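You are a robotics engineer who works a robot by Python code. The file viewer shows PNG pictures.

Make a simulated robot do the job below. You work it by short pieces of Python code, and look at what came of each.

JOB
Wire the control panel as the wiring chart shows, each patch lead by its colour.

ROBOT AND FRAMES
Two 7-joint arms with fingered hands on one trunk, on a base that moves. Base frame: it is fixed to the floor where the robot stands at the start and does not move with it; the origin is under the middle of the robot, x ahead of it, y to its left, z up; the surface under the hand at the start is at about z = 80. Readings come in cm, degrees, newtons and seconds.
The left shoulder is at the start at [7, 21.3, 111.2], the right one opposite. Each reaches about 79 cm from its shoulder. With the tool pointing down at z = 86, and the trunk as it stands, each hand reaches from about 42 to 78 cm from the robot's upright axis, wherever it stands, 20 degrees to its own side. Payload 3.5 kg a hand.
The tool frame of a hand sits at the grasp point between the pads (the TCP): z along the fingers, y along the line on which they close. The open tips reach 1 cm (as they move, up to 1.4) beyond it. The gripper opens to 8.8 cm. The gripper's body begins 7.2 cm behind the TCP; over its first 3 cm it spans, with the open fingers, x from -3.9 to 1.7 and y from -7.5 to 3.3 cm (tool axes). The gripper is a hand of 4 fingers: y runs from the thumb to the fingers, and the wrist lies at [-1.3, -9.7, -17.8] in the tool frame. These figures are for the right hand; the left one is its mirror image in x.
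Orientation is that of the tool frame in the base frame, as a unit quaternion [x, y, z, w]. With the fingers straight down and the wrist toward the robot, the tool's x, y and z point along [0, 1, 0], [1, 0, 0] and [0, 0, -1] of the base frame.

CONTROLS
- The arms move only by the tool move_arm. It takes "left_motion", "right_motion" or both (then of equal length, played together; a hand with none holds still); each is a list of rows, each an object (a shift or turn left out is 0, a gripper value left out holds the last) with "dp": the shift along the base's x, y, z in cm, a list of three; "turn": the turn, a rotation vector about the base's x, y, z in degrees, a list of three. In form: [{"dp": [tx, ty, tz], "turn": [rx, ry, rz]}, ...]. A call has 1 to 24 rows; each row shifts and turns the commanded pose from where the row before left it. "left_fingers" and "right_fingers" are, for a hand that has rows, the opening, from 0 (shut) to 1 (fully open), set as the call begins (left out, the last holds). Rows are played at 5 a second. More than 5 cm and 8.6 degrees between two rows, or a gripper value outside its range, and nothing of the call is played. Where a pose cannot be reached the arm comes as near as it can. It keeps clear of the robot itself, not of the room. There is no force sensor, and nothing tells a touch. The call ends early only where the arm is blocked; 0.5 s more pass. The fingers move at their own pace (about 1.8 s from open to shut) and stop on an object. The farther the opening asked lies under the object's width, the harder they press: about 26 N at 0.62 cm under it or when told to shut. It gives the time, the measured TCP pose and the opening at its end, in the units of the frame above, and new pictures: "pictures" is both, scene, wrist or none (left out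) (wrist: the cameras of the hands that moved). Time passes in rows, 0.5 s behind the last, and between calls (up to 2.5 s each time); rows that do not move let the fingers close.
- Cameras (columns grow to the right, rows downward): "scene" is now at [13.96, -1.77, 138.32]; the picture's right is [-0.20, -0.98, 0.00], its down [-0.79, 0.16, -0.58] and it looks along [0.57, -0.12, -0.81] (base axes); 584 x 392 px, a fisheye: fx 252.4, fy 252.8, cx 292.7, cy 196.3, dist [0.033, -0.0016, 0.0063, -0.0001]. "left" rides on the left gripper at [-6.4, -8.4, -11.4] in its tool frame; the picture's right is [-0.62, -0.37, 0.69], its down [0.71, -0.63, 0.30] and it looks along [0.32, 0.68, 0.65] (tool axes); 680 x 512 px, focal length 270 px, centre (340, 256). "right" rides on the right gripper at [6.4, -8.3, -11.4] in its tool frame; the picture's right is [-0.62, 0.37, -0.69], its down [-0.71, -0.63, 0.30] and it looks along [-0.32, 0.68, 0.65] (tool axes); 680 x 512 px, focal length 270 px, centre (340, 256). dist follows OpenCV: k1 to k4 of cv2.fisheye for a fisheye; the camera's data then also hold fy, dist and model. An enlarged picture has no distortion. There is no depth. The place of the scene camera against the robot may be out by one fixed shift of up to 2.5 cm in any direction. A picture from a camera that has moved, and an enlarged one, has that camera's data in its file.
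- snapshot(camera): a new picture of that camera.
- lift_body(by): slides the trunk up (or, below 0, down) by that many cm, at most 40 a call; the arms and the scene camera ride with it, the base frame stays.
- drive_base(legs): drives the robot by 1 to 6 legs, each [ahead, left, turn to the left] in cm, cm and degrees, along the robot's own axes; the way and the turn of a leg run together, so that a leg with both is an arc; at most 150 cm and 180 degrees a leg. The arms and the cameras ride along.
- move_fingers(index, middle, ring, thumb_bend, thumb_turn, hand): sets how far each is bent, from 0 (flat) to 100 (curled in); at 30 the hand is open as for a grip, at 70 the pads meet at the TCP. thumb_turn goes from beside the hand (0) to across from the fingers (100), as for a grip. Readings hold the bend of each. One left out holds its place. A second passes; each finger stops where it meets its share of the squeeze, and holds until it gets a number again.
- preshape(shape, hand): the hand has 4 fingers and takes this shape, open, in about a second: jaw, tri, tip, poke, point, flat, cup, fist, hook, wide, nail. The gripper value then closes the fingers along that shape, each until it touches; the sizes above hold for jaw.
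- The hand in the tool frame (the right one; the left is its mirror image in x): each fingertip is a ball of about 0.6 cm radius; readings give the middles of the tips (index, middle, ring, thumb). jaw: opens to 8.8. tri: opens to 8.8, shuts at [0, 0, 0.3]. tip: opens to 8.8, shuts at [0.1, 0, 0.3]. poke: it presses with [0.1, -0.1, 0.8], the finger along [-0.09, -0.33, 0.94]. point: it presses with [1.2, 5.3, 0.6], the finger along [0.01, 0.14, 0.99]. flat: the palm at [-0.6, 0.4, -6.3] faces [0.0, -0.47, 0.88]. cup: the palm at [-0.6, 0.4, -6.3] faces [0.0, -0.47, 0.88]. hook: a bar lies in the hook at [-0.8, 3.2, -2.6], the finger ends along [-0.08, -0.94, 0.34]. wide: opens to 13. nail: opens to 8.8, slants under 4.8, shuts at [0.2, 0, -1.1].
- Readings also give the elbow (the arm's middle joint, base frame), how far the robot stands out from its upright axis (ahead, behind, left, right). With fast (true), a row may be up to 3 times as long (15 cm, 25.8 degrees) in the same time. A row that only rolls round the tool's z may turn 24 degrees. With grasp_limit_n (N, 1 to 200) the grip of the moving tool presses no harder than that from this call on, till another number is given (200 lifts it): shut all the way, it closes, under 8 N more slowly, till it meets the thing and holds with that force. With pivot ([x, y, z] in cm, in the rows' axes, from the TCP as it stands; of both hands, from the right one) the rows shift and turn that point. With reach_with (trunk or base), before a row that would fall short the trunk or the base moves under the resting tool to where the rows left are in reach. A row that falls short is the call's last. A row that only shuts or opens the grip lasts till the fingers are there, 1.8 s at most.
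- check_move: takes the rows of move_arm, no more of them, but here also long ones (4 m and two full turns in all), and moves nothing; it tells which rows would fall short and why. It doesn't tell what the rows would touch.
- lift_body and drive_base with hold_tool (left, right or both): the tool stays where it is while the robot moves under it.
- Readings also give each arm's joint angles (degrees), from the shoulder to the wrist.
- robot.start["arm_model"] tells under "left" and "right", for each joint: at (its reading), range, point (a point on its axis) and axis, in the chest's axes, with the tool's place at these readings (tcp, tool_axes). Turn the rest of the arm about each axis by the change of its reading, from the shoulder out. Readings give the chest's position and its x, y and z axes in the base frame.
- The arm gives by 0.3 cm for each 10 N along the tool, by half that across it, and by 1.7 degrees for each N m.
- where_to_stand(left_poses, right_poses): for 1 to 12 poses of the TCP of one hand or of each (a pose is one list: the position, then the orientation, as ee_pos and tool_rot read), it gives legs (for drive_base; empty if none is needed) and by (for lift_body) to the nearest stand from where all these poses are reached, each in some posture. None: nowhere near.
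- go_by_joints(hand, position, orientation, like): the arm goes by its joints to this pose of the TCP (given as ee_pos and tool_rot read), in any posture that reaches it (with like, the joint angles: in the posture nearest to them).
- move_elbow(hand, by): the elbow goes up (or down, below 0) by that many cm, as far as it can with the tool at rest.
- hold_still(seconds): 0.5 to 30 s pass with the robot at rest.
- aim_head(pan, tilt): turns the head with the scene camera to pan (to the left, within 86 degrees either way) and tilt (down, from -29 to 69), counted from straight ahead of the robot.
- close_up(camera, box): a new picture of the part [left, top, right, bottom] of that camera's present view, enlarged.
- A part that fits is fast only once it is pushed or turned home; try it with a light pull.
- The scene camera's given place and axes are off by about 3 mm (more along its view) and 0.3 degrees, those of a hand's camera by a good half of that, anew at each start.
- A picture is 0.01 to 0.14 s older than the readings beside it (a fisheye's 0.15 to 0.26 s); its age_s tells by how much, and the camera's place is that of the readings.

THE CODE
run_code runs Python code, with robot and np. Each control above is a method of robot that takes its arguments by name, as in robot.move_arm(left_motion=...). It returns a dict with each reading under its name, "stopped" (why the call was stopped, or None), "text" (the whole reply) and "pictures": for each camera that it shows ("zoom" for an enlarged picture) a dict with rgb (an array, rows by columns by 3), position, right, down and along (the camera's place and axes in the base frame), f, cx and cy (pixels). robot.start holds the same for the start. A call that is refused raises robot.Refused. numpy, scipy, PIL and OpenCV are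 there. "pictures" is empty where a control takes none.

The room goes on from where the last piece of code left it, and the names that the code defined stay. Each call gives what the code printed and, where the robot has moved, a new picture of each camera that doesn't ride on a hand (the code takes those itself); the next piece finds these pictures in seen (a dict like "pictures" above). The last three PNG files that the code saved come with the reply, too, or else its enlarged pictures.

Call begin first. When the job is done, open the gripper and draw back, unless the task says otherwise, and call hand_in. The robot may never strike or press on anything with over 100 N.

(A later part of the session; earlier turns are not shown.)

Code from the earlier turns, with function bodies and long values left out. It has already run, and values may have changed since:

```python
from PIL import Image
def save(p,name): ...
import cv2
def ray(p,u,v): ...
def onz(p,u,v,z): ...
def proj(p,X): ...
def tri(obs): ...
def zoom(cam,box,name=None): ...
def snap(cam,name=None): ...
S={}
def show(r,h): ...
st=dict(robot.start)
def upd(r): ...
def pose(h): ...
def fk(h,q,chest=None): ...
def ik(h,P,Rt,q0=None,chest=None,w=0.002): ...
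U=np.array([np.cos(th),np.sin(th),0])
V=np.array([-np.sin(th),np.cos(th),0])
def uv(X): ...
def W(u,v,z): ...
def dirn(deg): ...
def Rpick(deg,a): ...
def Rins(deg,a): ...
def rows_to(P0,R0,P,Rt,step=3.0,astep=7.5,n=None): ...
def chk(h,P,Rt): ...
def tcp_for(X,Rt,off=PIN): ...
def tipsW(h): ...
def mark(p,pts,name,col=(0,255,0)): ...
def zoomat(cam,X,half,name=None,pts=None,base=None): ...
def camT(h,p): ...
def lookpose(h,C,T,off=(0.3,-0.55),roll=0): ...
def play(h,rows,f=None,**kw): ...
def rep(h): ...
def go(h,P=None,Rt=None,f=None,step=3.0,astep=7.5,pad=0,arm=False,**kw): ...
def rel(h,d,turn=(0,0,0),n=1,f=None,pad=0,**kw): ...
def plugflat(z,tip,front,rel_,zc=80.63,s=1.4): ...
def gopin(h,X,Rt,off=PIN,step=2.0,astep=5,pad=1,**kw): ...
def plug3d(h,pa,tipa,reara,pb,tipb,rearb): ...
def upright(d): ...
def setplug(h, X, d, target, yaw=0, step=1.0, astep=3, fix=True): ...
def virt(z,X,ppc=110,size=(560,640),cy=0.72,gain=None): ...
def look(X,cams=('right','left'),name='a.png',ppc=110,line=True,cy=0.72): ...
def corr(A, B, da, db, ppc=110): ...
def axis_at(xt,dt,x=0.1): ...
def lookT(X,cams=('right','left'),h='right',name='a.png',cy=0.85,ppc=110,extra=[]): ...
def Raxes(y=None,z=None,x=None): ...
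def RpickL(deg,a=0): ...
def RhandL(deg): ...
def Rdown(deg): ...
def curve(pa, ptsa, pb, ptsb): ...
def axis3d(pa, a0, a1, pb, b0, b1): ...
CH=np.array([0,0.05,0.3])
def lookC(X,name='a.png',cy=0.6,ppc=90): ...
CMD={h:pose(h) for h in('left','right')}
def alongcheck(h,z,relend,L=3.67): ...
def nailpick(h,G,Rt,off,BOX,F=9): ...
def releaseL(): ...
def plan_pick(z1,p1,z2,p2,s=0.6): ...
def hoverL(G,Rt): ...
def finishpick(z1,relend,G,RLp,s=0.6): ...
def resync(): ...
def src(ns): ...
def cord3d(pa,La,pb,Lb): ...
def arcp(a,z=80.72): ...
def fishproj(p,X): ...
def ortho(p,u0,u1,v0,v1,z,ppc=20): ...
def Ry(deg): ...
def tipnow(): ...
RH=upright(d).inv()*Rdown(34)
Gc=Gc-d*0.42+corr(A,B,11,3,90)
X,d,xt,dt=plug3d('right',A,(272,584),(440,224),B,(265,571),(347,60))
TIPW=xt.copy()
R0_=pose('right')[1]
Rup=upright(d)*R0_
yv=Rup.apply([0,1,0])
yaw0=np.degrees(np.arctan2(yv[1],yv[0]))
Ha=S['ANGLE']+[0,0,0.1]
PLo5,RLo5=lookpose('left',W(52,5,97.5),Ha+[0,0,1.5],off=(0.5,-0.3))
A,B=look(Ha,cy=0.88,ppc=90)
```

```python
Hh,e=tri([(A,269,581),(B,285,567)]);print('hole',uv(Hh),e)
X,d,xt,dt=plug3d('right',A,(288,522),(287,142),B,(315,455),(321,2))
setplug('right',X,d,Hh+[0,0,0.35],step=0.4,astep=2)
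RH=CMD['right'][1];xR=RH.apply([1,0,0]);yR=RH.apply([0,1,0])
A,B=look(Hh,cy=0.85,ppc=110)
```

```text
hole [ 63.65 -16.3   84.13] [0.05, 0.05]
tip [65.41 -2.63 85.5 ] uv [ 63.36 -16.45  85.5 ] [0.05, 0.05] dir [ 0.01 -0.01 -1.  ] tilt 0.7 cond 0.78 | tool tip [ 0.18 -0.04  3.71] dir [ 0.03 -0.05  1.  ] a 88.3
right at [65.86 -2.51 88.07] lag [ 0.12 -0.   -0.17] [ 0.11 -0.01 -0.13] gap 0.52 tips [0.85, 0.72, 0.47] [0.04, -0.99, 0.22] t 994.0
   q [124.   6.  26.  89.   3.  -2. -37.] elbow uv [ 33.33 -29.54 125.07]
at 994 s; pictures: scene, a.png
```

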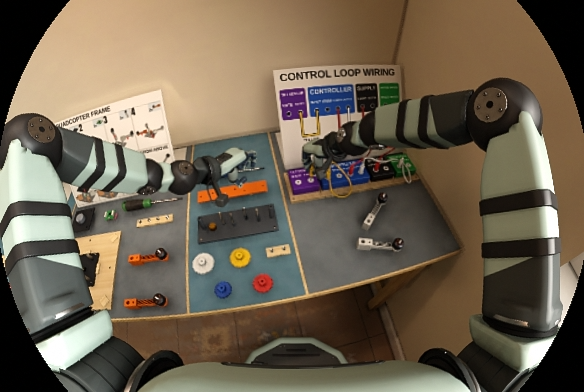

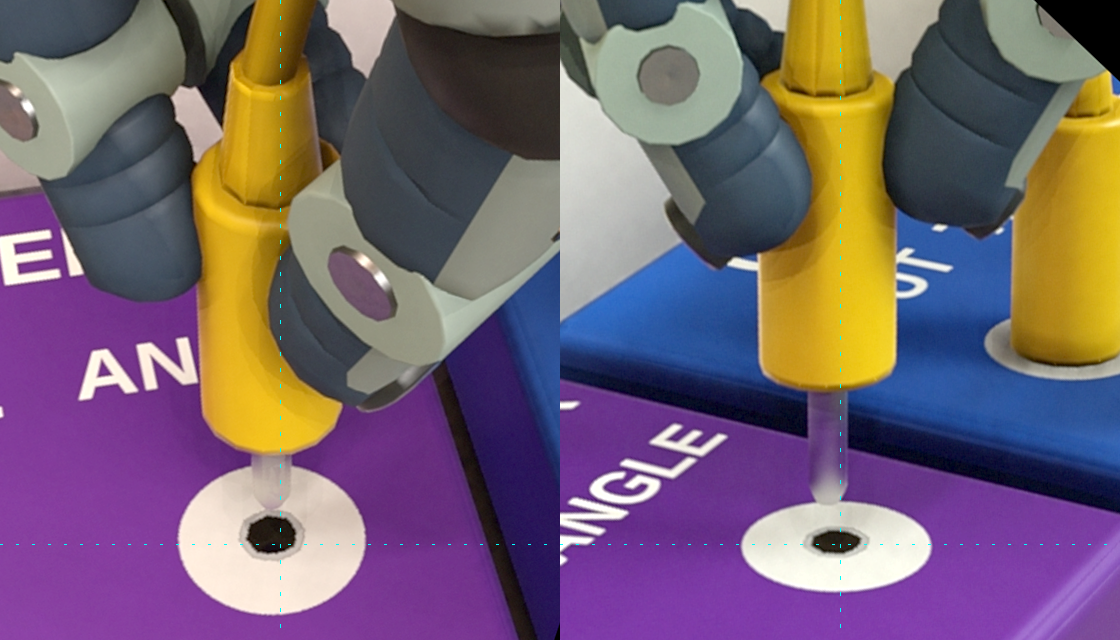

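```python
rel('right',corr(A,B,1,6)+[0,0,-0.2],n=2,pad=1)
rel('right',[0,0,-0.35],n=2,pad=1)
rel('right',[0,0,-0.3],n=2,pad=1)
rel('right',[0,0,-0.3]-0.03*yR,n=2,pad=1)
A,B=look(Hh,cy=0.85,ppc=110)
```

```text
corr [-0.06 -0.01]
right at [65.68 -2.75 88.  ] lag [ 0.   -0.23 -0.04] [-0.1  -0.17 -0.03] gap 0.52 tips [0.85, 0.72, 0.47] [0.04, -0.99, 0.22] t 994.6
right at [65.64 -2.7  87.55] lag [-0.04 -0.18 -0.14] [0.   0.04 0.08] gap 0.52 tips [0.85, 0.72, 0.47] [0.04, -0.99, 0.22] t 995.7
right at [65.7  -2.63 87.33] lag [ 0.02 -0.11 -0.06] [0.   0.04 0.08] gap 0.52 tips [0.85, 0.72, 0.47] [0.04, -0.99, 0.22] t 996.7
right at [65.83 -2.6  87.18] lag [ 0.17 -0.07  0.09] [ 0.06 -0.11 -0.13] gap 0.53 tips [0.85, 0.72, 0.47] [-0.01, -0.89, 0.23] t 997.4
at 997 s; pictures: scene, a.png
```

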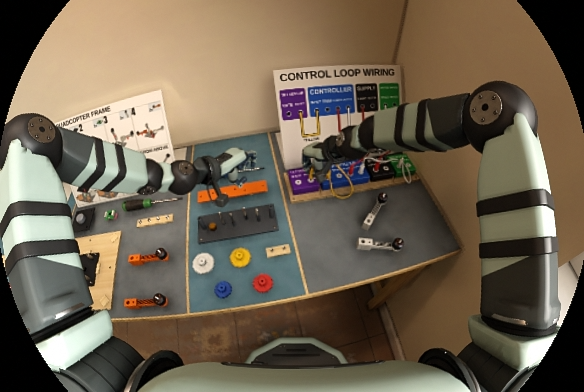

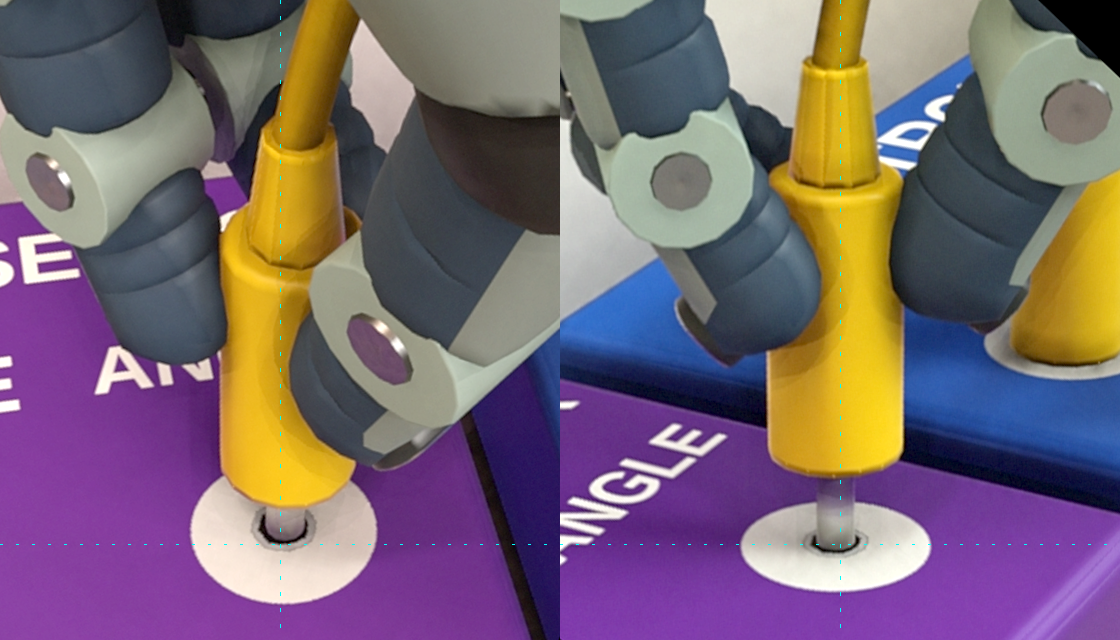

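```python
rel('right',corr(A,B,-8,0)+[0,0,-0.3]-0.02*yR,n=2,pad=1)
rel('right',[0,0,-0.3]-0.04*yR,n=2,pad=1)
rel('right',[0,0,-0.35]-0.05*yR,n=2,pad=1,f=0.025,grasp_limit_n=8)
A,B=look(Hh,cy=0.85,ppc=110)
```

```text
corr [-0.06  0.07]
right at [65.65 -2.57 86.81] lag [ 0.07 -0.09  0.02] [ 0.06 -0.11 -0.13] gap 0.49 tips [0.85, 0.72, 0.47] [-0.01, -0.89, 0.23] t 998.1
right at [65.58 -2.71 86.78] lag [ 0.03 -0.21  0.3 ] [ 0.32 -0.37 -0.02] gap 0.49 tips [0.85, 0.72, 0.47] [-0.01, -0.89, 0.23] t 998.8
right at [65.66 -2.64 86.52] lag [ 0.15 -0.11  0.39] [ 0.16 -0.42 -0.02] gap 0.57 tips [0.63, 0.67, 0.27] [0.01, -0.92, 0.23] t 999.5
at 1000 s; pictures: scene, a.png
```

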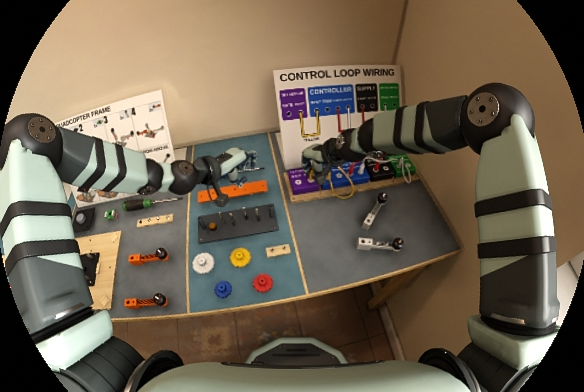

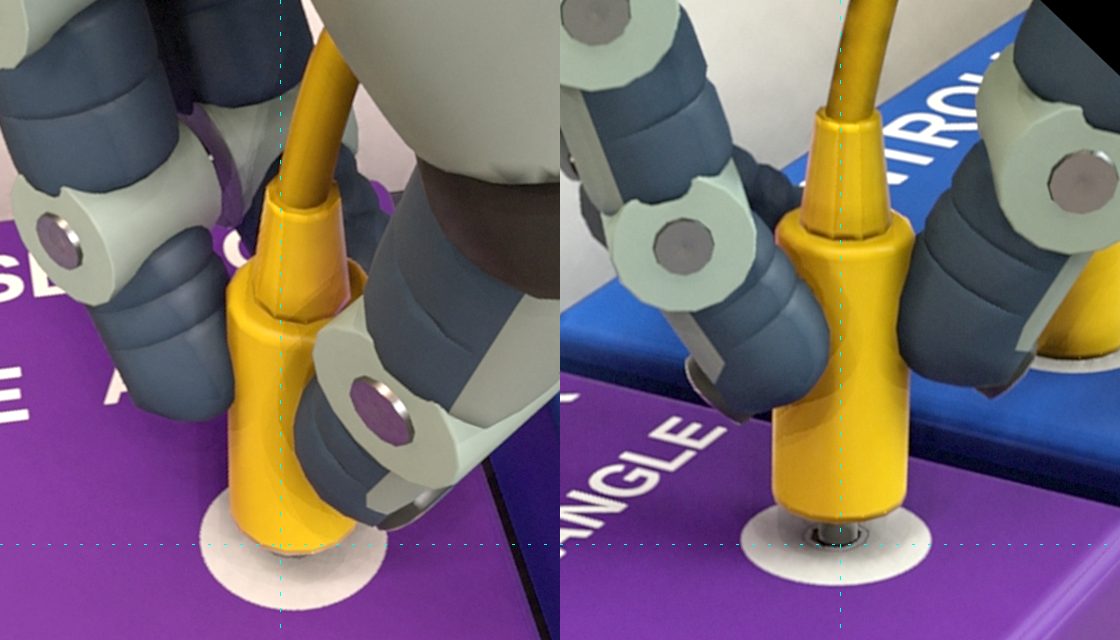

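```python
rel('right',corr(A,B,-4,-6)+[0,0,-0.2],n=2,pad=1)
rel('right',np.array([0,0,0.6])+0.1*yR,n=2,pad=1,grasp_limit_n=7)
rel('right',[0,0,0],n=4,f=0.125)
A,B=look(Hh,cy=0.85,ppc=110,name='b.png')
RH=Rdown(36);xR=RH.apply([1,0,0]);yR=RH.apply([0,1,0])
Pc=CMD['right'][0]+CMD['right'][1].apply(CH);Pm=pose('right')[0];print(Pm)
gopin('right',Pc+[0,0,88.0-Pm[2]]+0.1*yR,RH,off=CH,step=0.4,astep=2,pad=1)
A,B=look(Hh,cy=0.85,ppc=110)
```

```text
corr [0.04 0.04]
right at [65.73 -2.56 86.51] lag [ 0.18 -0.07  0.58] [ 0.16 -0.42 -0.02] gap 0.55 tips [0.63, 0.67, 0.27] [0.01, -0.92, 0.23] t 1000.2
right at [65.71 -2.51 86.46] lag [ 0.08 -0.08 -0.08] [ 0.    0.04 -0.03] gap 0.49 tips [0.83, 0.68, 0.33] [0.01, -0.92, 0.23] t 1001.0
right at [65.81 -2.54 86.31] lag [ 0.18 -0.11 -0.23] [-0.1   0.09 -0.03] gap 1.02 tips [0.8, 1.02, 0.31] [-0.03, -1.13, 0.18] t 1002.7
[65.81 -2.54 86.31]
right at [65.76 -2.5  87.98] lag [ 0.04 -0.13 -0.25] [ 0.1  -0.05 -0.  ] gap 1.05 tips [0.75, 1.1, 0.33] [-0.03, -1.13, 0.18] t 1004.4
   q [123.   4.  26.  86.   5.  -7. -34.] elbow uv [ 33.64 -28.53 124.97]
at 1004 s; pictures: scene, b.png, a.png
```

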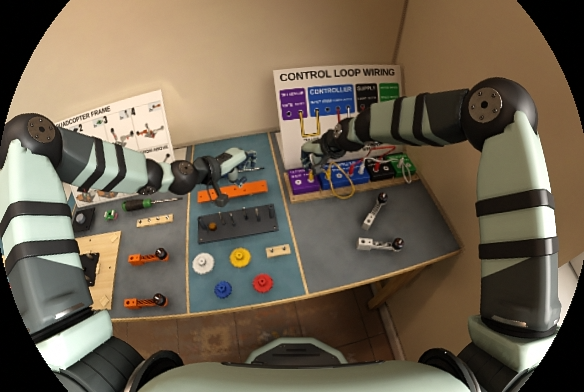

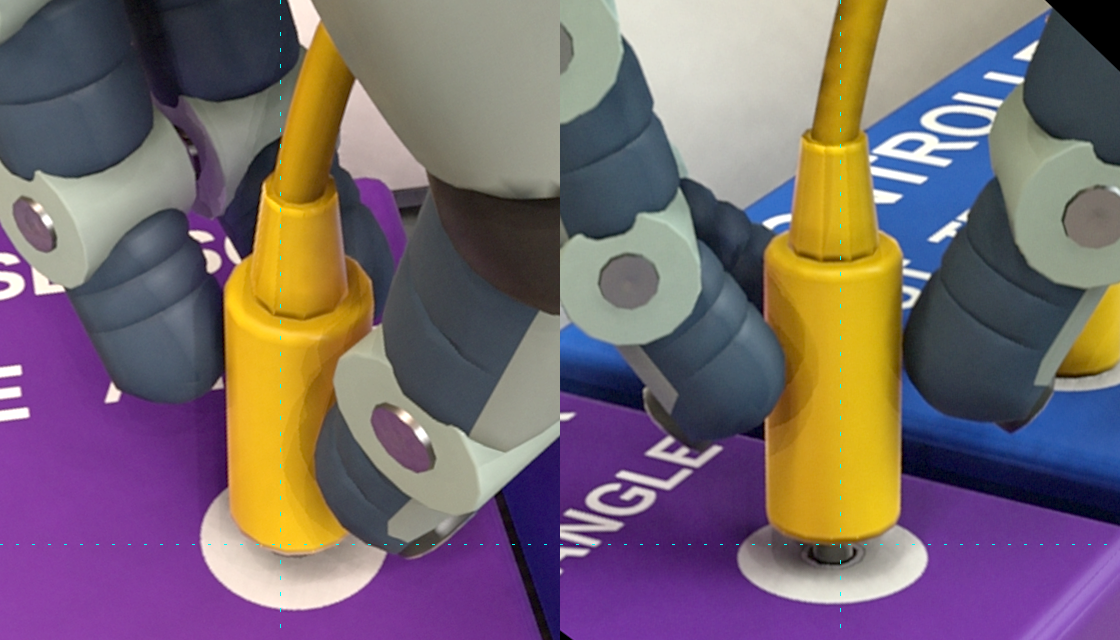

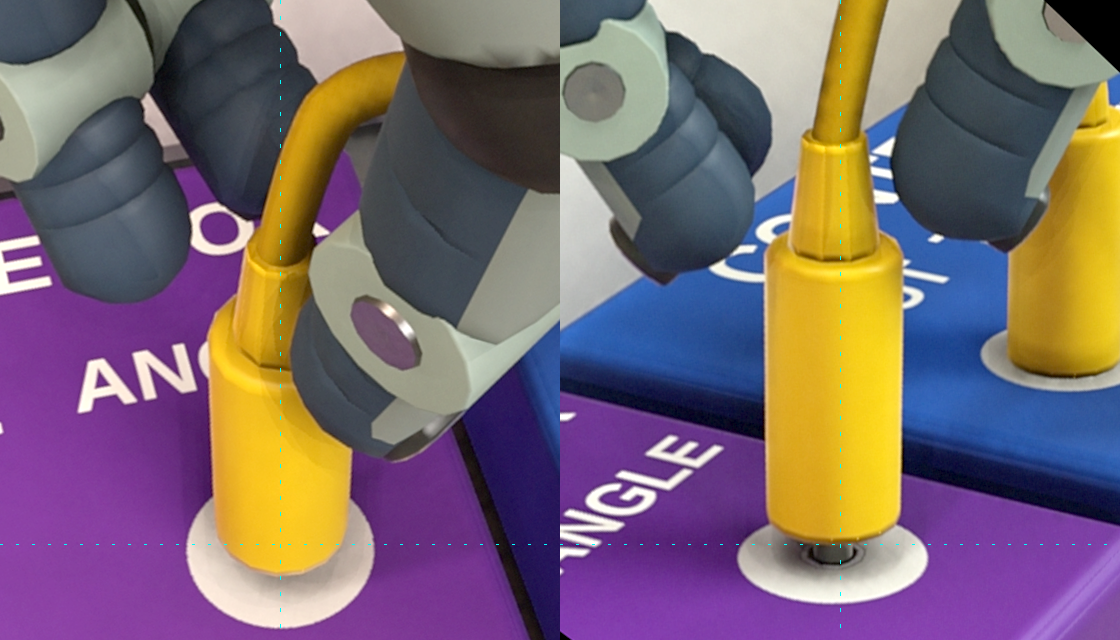

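```python
rel('right',-0.22*yR,n=1,pad=1)
rel('right',[0,0,0],n=7,f=0.028,grasp_limit_n=4)
A,B=look(Hh,cy=0.85,ppc=110)
```

```text
right at [65.44 -2.57 88.04] lag [-0.11 -0.07 -0.19] [ 0.1  -0.05 -0.  ] gap 1.12 tips [0.75, 1.1, 0.33] [-0.02, -1.24, 0.2] t 1004.9
right at [65.44 -2.57 88.05] lag [-0.11 -0.07 -0.18] [ 0.1  -0.05 -0.  ] gap 0.47 tips [0.76, 0.61, 0.31] [-0.07, -0.55, 0.0] t 1007.3
at 1007 s; pictures: scene, a.png
```

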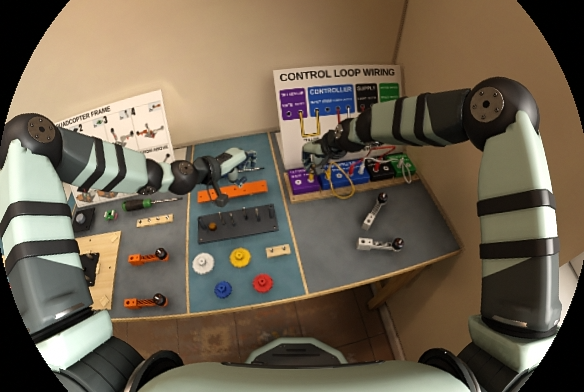

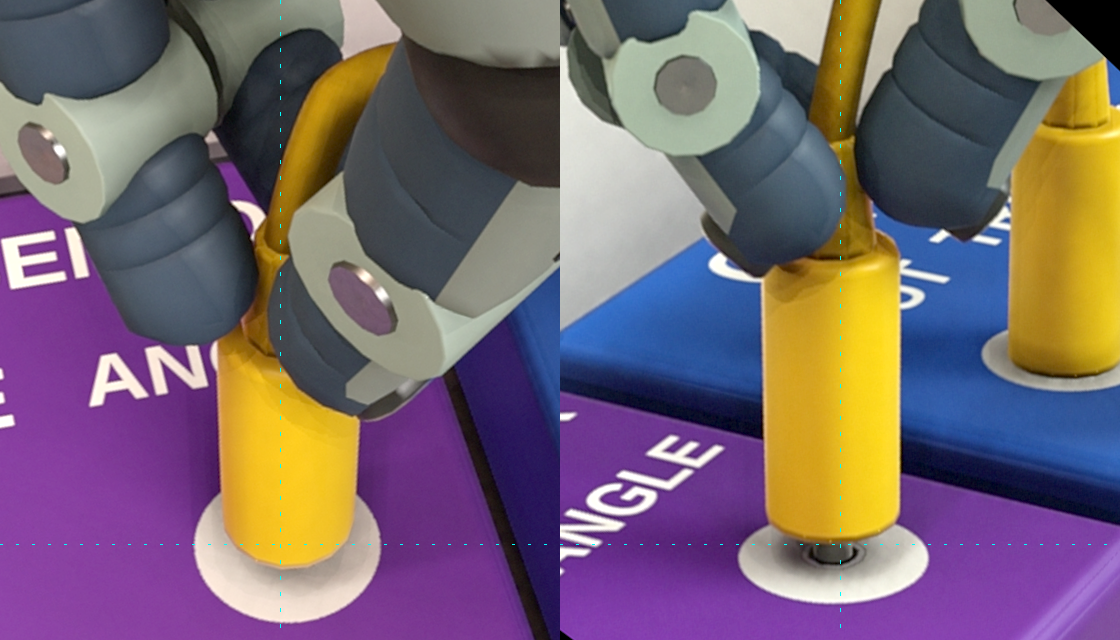

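```python
rel('right',np.array([0,0,-0.45])-0.02*yR,n=2,pad=1)
rel('right',np.array([0,0,-0.4])-0.08*yR,n=2,pad=1,f=0.028,grasp_limit_n=7)
A,B=look(Hh,cy=0.85,ppc=110)
```

```text
right at [65.64 -2.72 87.96] lag [ 0.11 -0.21  0.18] [ 0.1  -0.31 -0.  ] gap 0.24 tips [0.76, 0.61, 0.31] [0.01, -0.63, 0.22] t 1008.4
right at [65.52 -2.67 87.83] lag [ 0.06 -0.11  0.45] [ 0.15 -0.46 -0.1 ] gap 0.26 tips [0.76, 0.61, 0.31] [-0.01, -0.53, 0.23] t 1009.5
at 1009 s; pictures: scene, a.png
```

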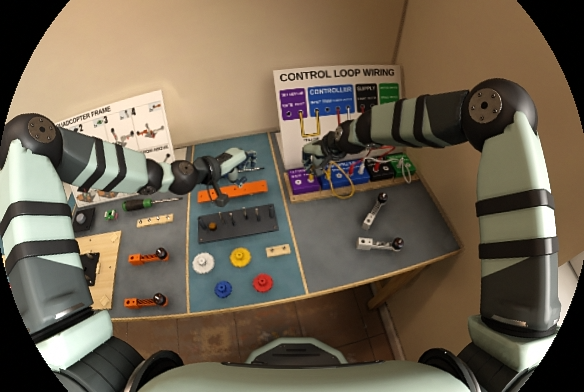

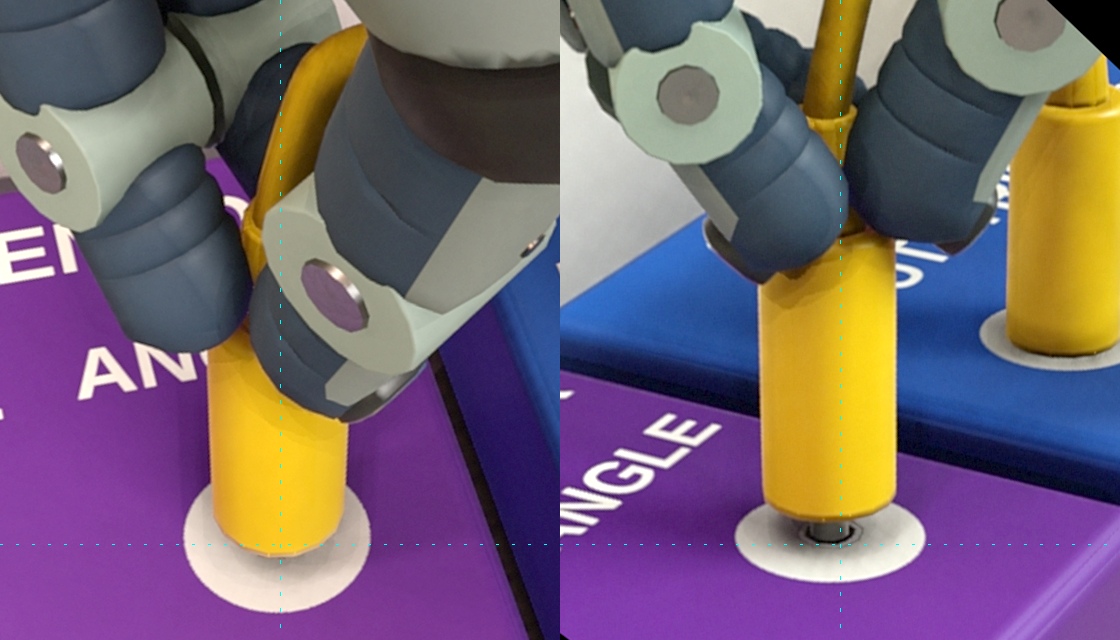

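```python
print(st['right_fingertips'])
rel('right',np.array([0,0,-0.45])-0.05*yR,n=2,pad=1)
A,B=look(Hh,cy=0.85,ppc=110)
```

```text
[[0.76, 0.61, 0.31], [-0.73, 0.47, 0.18], [-2.08, -0.37, -5.52], [-0.01, -0.53, 0.23]]
right at [65.63 -2.59 87.36] lag [ 0.21 -0.    0.43] [ 0.15 -0.46 -0.1 ] gap 0.27 tips [0.69, 0.42, 0.32] [0.0, -0.88, 0.26] t 1010.6
at 1011 s; pictures: scene, a.png
```

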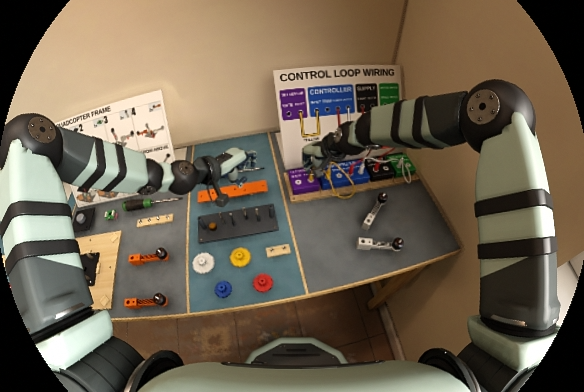

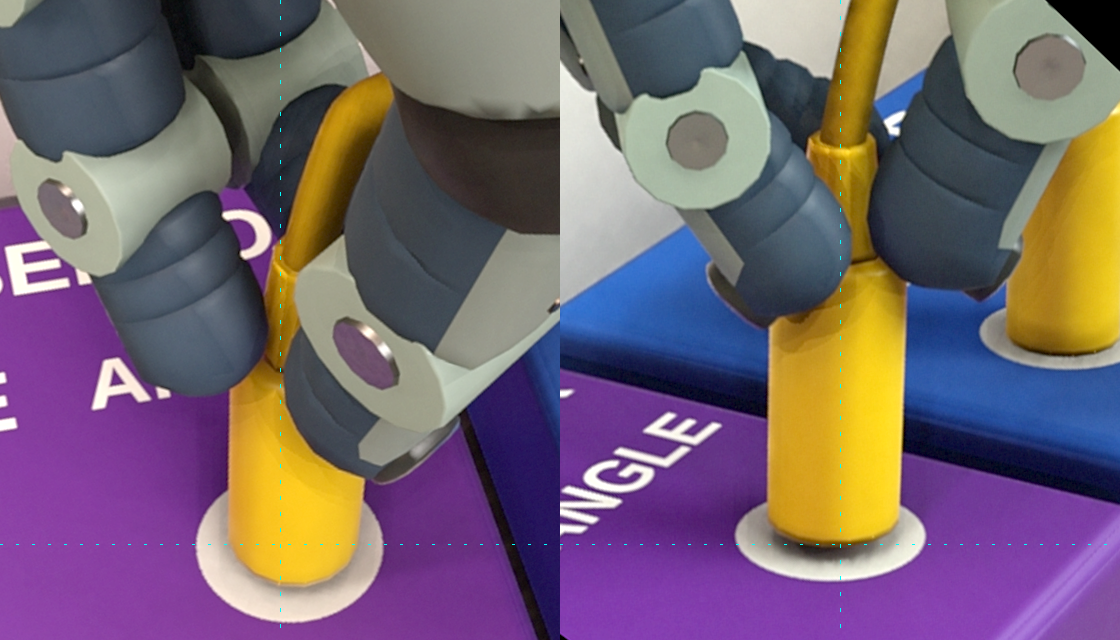

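```python
rel('right',corr(A,B,-4,-5)+np.array([0,0,-0.45])-0.02*yR,n=2,pad=1)
A,B=look(Hh,cy=0.85,ppc=110)
```

```text
corr [0.03 0.04]
right at [65.65 -2.6  87.2 ] lag [ 0.21 -0.04  0.72] [ 0.2  -0.62 -0.1 ] gap 0.33 tips [0.69, 0.42, 0.32] [0.0, -0.88, 0.26] t 1011.7
at 1012 s; pictures: scene, a.png
```

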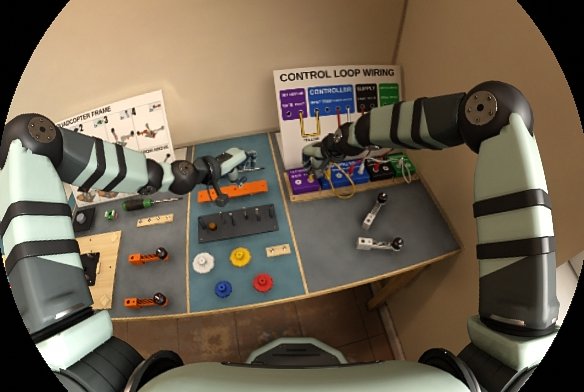

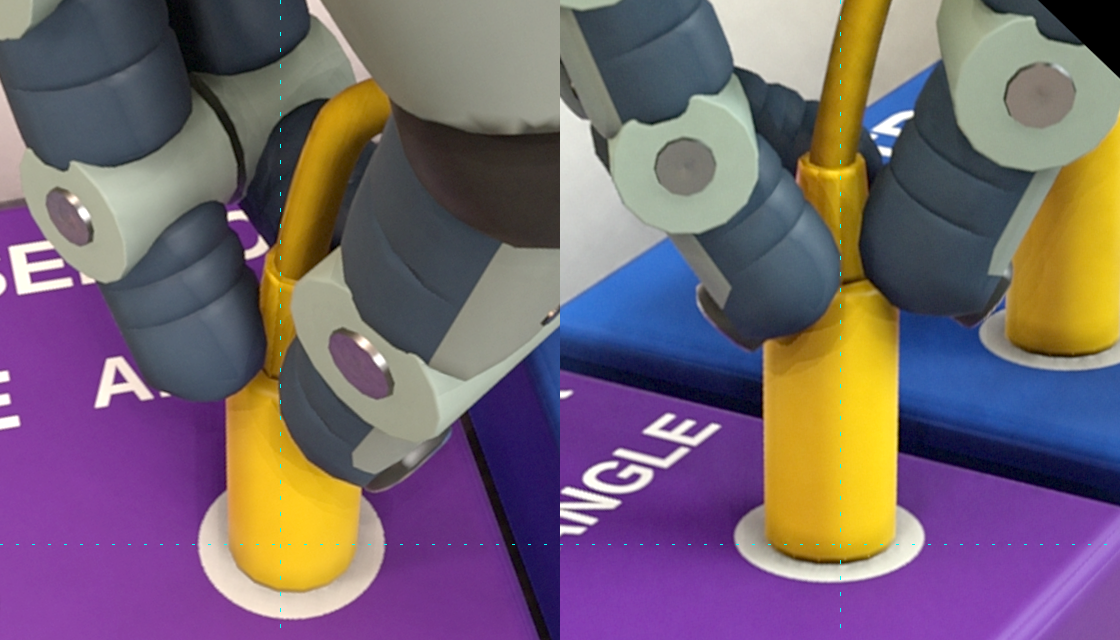

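```python
rel('right',[0,0,-0.12],n=1,pad=1)
rel('right',np.array([0,0,0.95])+0.12*yR,n=3,pad=1,f=0.028,grasp_limit_n=4)
rel('right',[0,0,0.35],n=2,pad=1)
A,B=look(Hh,cy=0.85,ppc=110,name='b.png')
rel('right',[0,0,0],n=5,f=0.25,grasp_limit_n=10)
rel('right',[0,0,6],n=6,pad=1)
z2=zoomat('left',W(62,-21,88),110,'a.png')
```

```text
right at [65.67 -2.56 87.21] lag [0.23 0.   0.85] [ 0.1  -0.82 -0.  ] gap 0.16 tips [0.69, 0.42, 0.32] [0.04, -0.81, 0.3] t 1012.6
right at [65.65 -2.72 87.33] lag [ 0.12 -0.23  0.02] [-0.31 -0.1  -0.1 ] gap 0.04 tips [0.84, 0.55, 0.35] [0.02, -0.8, 0.3] t 1013.9
right at [65.55 -2.62 87.59] lag [ 0.02 -0.13 -0.07] [-0.31 -0.1  -0.1 ] gap 0.05 tips [0.84, 0.55, 0.35] [-0.05, -0.62, 0.21] t 1014.9
right at [65.57 -2.64 87.59] lag [ 0.04 -0.15 -0.07] [-0.31 -0.1  -0.1 ] gap 2.19 tips [0.76, 1.68, 0.32] [-0.03, -1.8, 0.33] t 1016.7
right at [65.6  -2.59 93.59] lag [ 0.07 -0.1  -0.07] [-0.31 -0.1  -0.1 ] gap 2.19 tips [0.76, 1.68, 0.32] [-0.03, -1.8, 0.33] t 1018.4
at 1018 s; pictures: scene, b.png, a.png
```

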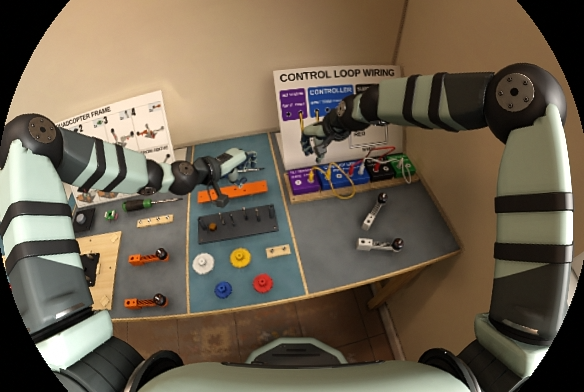

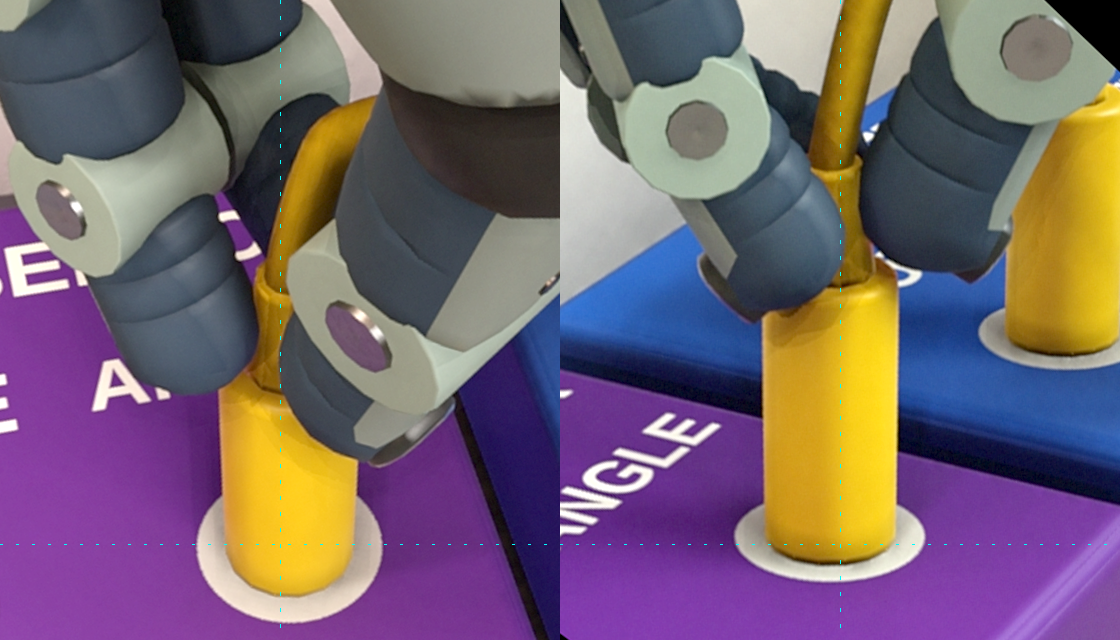

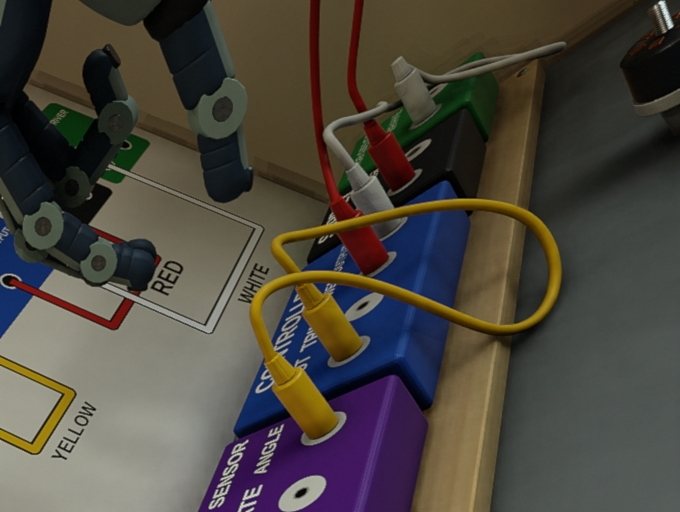

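```python
rel('right',[0,0,5],n=3)
go('right',W(48,-34,106),Rdown(20),step=2.5,pad=0,arm=True)
P_,R_=lookpose('left',W(45,-13,96),W(63.8,-31,85),off=(0.45,-0.35));print(uv(P_))
go('left',CMD['left'][0]+[0,0,4],step=2)
go('left',P_+[0,0,1],R_,step=2.5,astep=6,pad=2,arm=True)
ims=[]
for n in ('ANGLE','INPUT','POWER','OUTPUT','LOGIC','SPEED'):
    o=look(S[n],cams=('left',),name='t.png',ppc=85,cy=0.78,line=False);im=o[0]['rgb'][100:,110:450].copy()
    cv2.putText(im,n,(5,25),0,0.8,(255,255,0),2);ims.append(im)
Image.fromarray(np.vstack([np.hstack(ims[:3]),np.hstack(ims[3:])])).save('a.png')
upd(robot.aim_head(pan=-14,tilt=42))
z3=zoomat('scene',W(69,-32,92),85,'b.png')
```

```text
right at [65.5  -2.75 98.57] lag [-0.03 -0.26 -0.09] [-0.31 -0.1  -0.1 ] gap 2.19 tips [0.76, 1.68, 0.32] [-0.03, -1.8, 0.33] t 1019.4
right at [ 54.18 -23.1  106.01] lag [ 0.06 -0.06  0.01] [-0.31  0.36  0.11] gap 2.19 tips [0.76, 1.68, 0.32] [-0.03, -1.8, 0.33] t 1022.6
   q [170.  36.  14. 117.  25. -19. -40.] elbow uv [ 11.37 -40.14 134.6 ]
[ 58.21 -14.32  88.43]
left at [62.66 13.53 93.88] lag [-0.17  0.03 -0.09] [ 0.21  0.06 -0.31] gap 2.91 tips [-0.21, 2.12, -1.1] [-0.15, -2.21, -1.13] t 1023.5
left at [59.82 -1.69 89.25] lag [-0.11 -0.05 -0.18] [ 0.04  0.15 -0.3 ] gap 2.91 tips [-0.21, 2.12, -1.1] [-0.15, -2.21, -1.13] t 1025.5
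   q [123.   0.  38. 112.  23.  46.  -3.] elbow uv [ 42.03  12.03 125.33]
at 1027 s; pictures: scene, t.png, a.png, b.png
```

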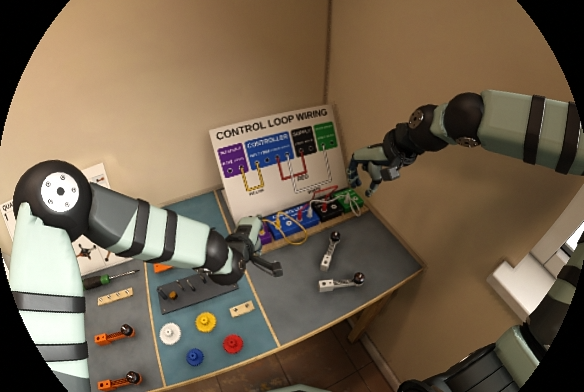

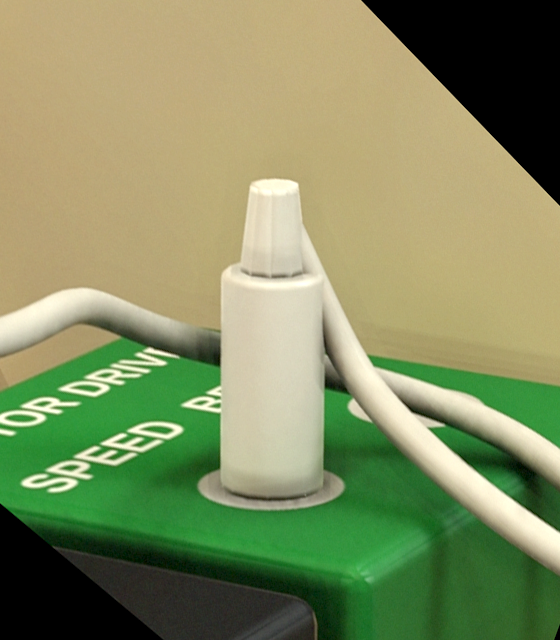

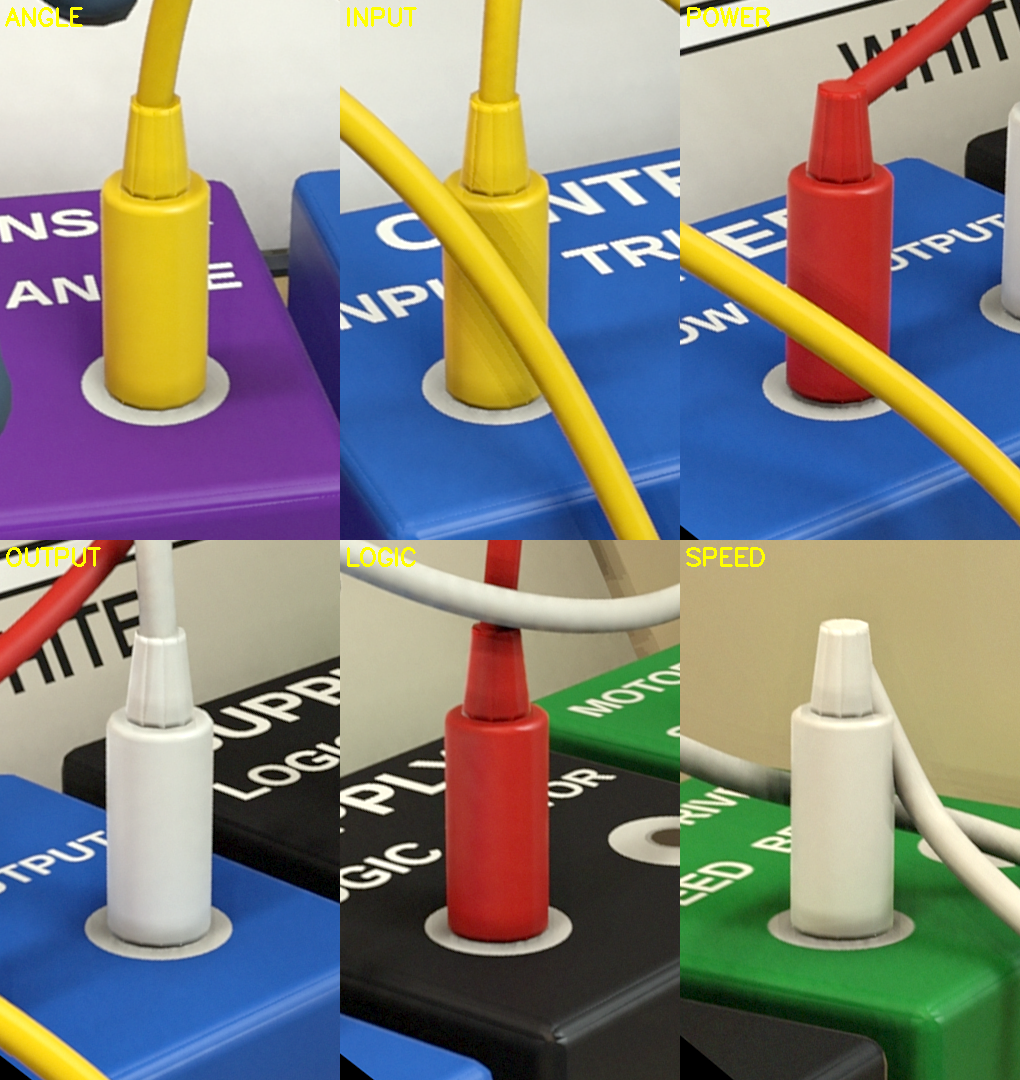

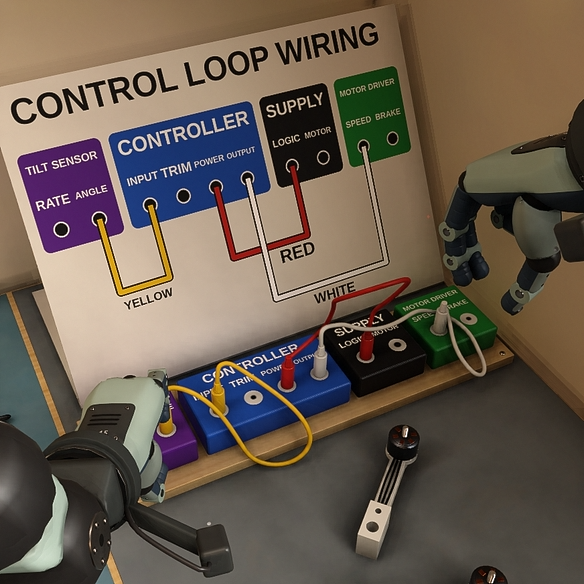

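```python
P_,R_=lookpose('left',W(45,-19,94),W(63.8,-35,85),off=(0.45,-0.4));print(uv(P_));q,e,el=ik('left',P_,R_);print(np.round(q),e)
P_,R_=lookpose('left',W(42,-16,93),W(63.8,-32,85),off=(0.2,-0.45));print(uv(P_),uv(P_+R_.apply([0,5,0])));q,e,el=ik('left',P_,R_);print(np.round(q),e)
go('right',W(50,-36,100),Rdown(20),step=2.5,pad=1,arm=True)
ims=[]
for cam in ('left','right'):
  for n in ('POWER','OUTPUT','LOGIC'):
    z=zoomat(cam,S[n]+[0,0,1],42);p=virt(z,S[n],140,cy=0.6);im=p['rgb'][150:520,90:470].copy()
    cv2.putText(im,n+' '+cam,(5,25),0,0.8,(255,255,0),2);ims.append(im)
Image.fromarray(np.vstack([np.hstack(ims[:3]),np.hstack(ims[3:])])).save('a.png')
```

```text
[ 58.3  -19.32  86.48]
[114.  -9.  45.  99.  38.  46.   7.] 0.0009177490802942707
[ 54.86 -16.42  84.75] [ 59.03 -18.65  86.41]
[117.  -9.  43. 107.  37.  43.   6.] 0.0007979354684613518
right at [ 56.43 -24.92  99.89] lag [-0.07 -0.35 -0.11] [-0.31  0.36  0.11] gap 2.19 tips [0.76, 1.68, 0.32] [-0.03, -1.8, 0.33] t 1027.8
   q [160.  37.  12. 115.  20. -12. -44.] elbow uv [ 15.09 -41.74 132.63]
at 1028 s; pictures: scene, a.png
```

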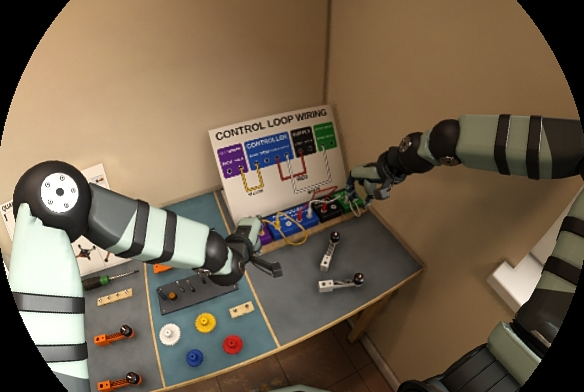

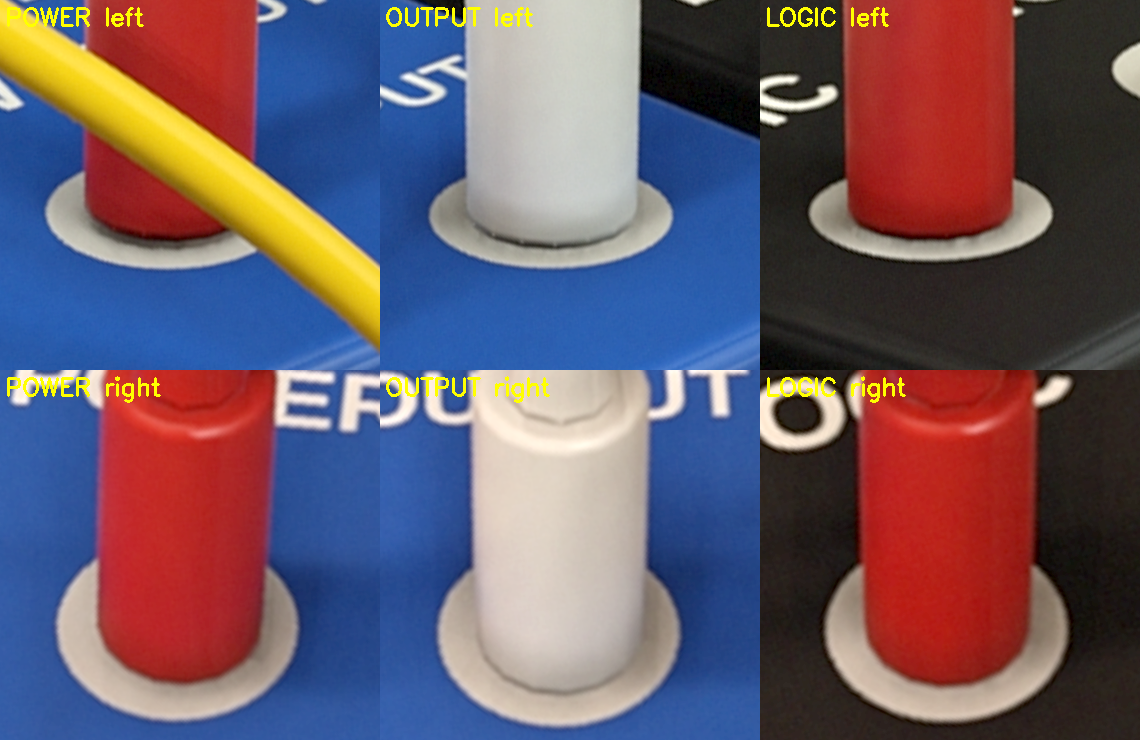

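```python
Hp=S['POWER']+[0,0,0.1]
P_,R_=lookpose('left',W(48,-5,97),Hp+[0,0,1.5],off=(0.5,-0.3));print(uv(P_))
go('left',CMD['left'][0]+[0,0,1.5]+2*V,step=2)
go('left',P_+[0,0,1],R_,step=2,astep=6,pad=0,arm=True)
RH=Rdown(36);xR=RH.apply([1,0,0]);yR=RH.apply([0,1,0])
gopin('right',Hp+[0,0,13]-5*U+3*V,RH,off=CH,step=2.5,pad=0,f=0.2,grasp_limit_n=10)
gopin('right',Hp+[0,0,8]+1.5*V-1*U,RH,off=CH,step=1.5,pad=0)
gopin('right',Hp+[0,0,5.0],RH,off=CH,step=0.8,pad=1)
A,B=lookC(Hp+[0,0,3.1],cy=0.55,ppc=80)
```

```text
[60.96 -9.39 90.18]
left at [59.4   0.27 90.81] lag [-0.1  -0.04 -0.12] [ 0.04  0.15 -0.3 ] gap 2.91 tips [-0.21, 2.12, -1.1] [-0.15, -2.21, -1.13] t 1028.6
left at [61.4   3.84 91.1 ] lag [-0.16  0.09 -0.08] [ 0.36  0.   -0.06] gap 2.91 tips [-0.21, 2.12, -1.1] [-0.15, -2.21, -1.13] t 1029.6
   q [126.  13.  21. 114. -19.  38. -39.] elbow uv [ 43.05  19.66 125.85]
right at [ 62.78 -12.5   97.28] lag [-0.   -0.22 -0.1 ] [-0.31  0.16 -0.  ] gap 1.65 tips [0.74, 1.51, 0.34] [0.03, -1.49, 0.22] t 1031.7
   q [139.  23.  26.  98.  12. -15. -45.] elbow uv [ 25.64 -36.74 130.67]
right at [ 67.02 -13.06  92.33] lag [ 0.01 -0.17 -0.05] [-0.31  0.16 -0.  ] gap 1.65 tips [0.74, 1.51, 0.34] [0.03, -1.49, 0.22] t 1033.2
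   q [128.  20.  25.  86.   8. -16. -48.] elbow uv [ 29.65 -36.06 126.48]
right at [ 68.33 -14.41  89.36] lag [ 0.02 -0.26 -0.02] [-0.31  0.16 -0.  ] gap 1.65 tips [0.74, 1.51, 0.34] [0.03, -1.49, 0.22] t 1035.2
   q [122.  20.  24.  82.   6. -16. -50.] elbow uv [ 30.86 -36.34 124.09]
at 1035 s; pictures: scene, a.png
```

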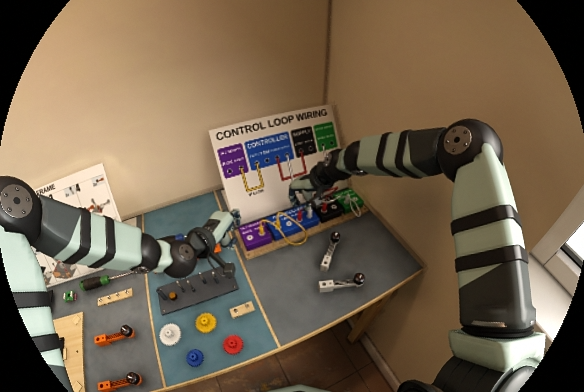

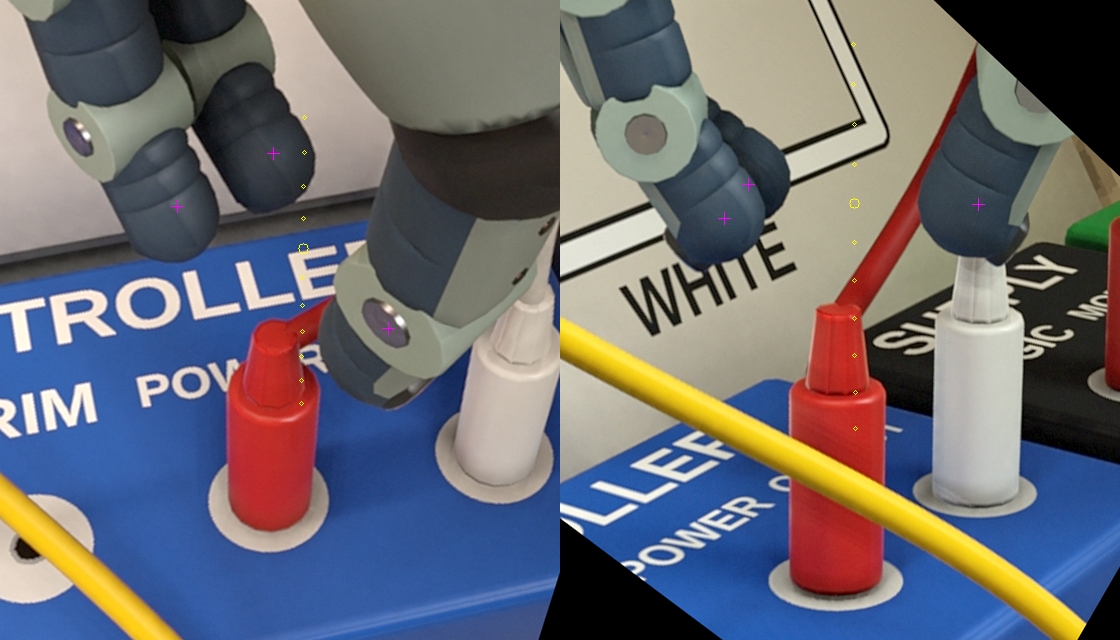

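```python
rel('right',corr(A,B,-25,-5,80),n=1,pad=1,f=0.15)
rel('right',[0,0,-1.72],n=4,pad=1)
A,B=lookC(Hp+[0,0,3.1],name='b.png',cy=0.45,ppc=100)
rel('right',[0,0,0],n=7,f=0.028,grasp_limit_n=4)
A,B=look(Hp,cy=0.85,ppc=110)
```

```text
corr [-0.25  0.32]
right at [ 68.17 -14.    89.32] lag [ 0.11 -0.17 -0.06] [-0.31  0.16 -0.  ] gap 1.26 tips [0.63, 1.21, 0.38] [-0.03, -1.28, 0.37] t 1036.0
right at [ 68.14 -13.93  87.6 ] lag [ 0.08 -0.1  -0.06] [-0.31  0.16 -0.  ] gap 1.26 tips [0.63, 1.21, 0.38] [-0.03, -1.28, 0.37] t 1037.1
right at [ 68.09 -14.04  87.54] lag [ 0.03 -0.21 -0.12] [-0.31  0.16 -0.  ] gap 0.19 tips [0.69, 0.68, 0.42] [-0.01, -0.95, 0.33] t 1039.1
at 1039 s; pictures: scene, b.png, a.png
```

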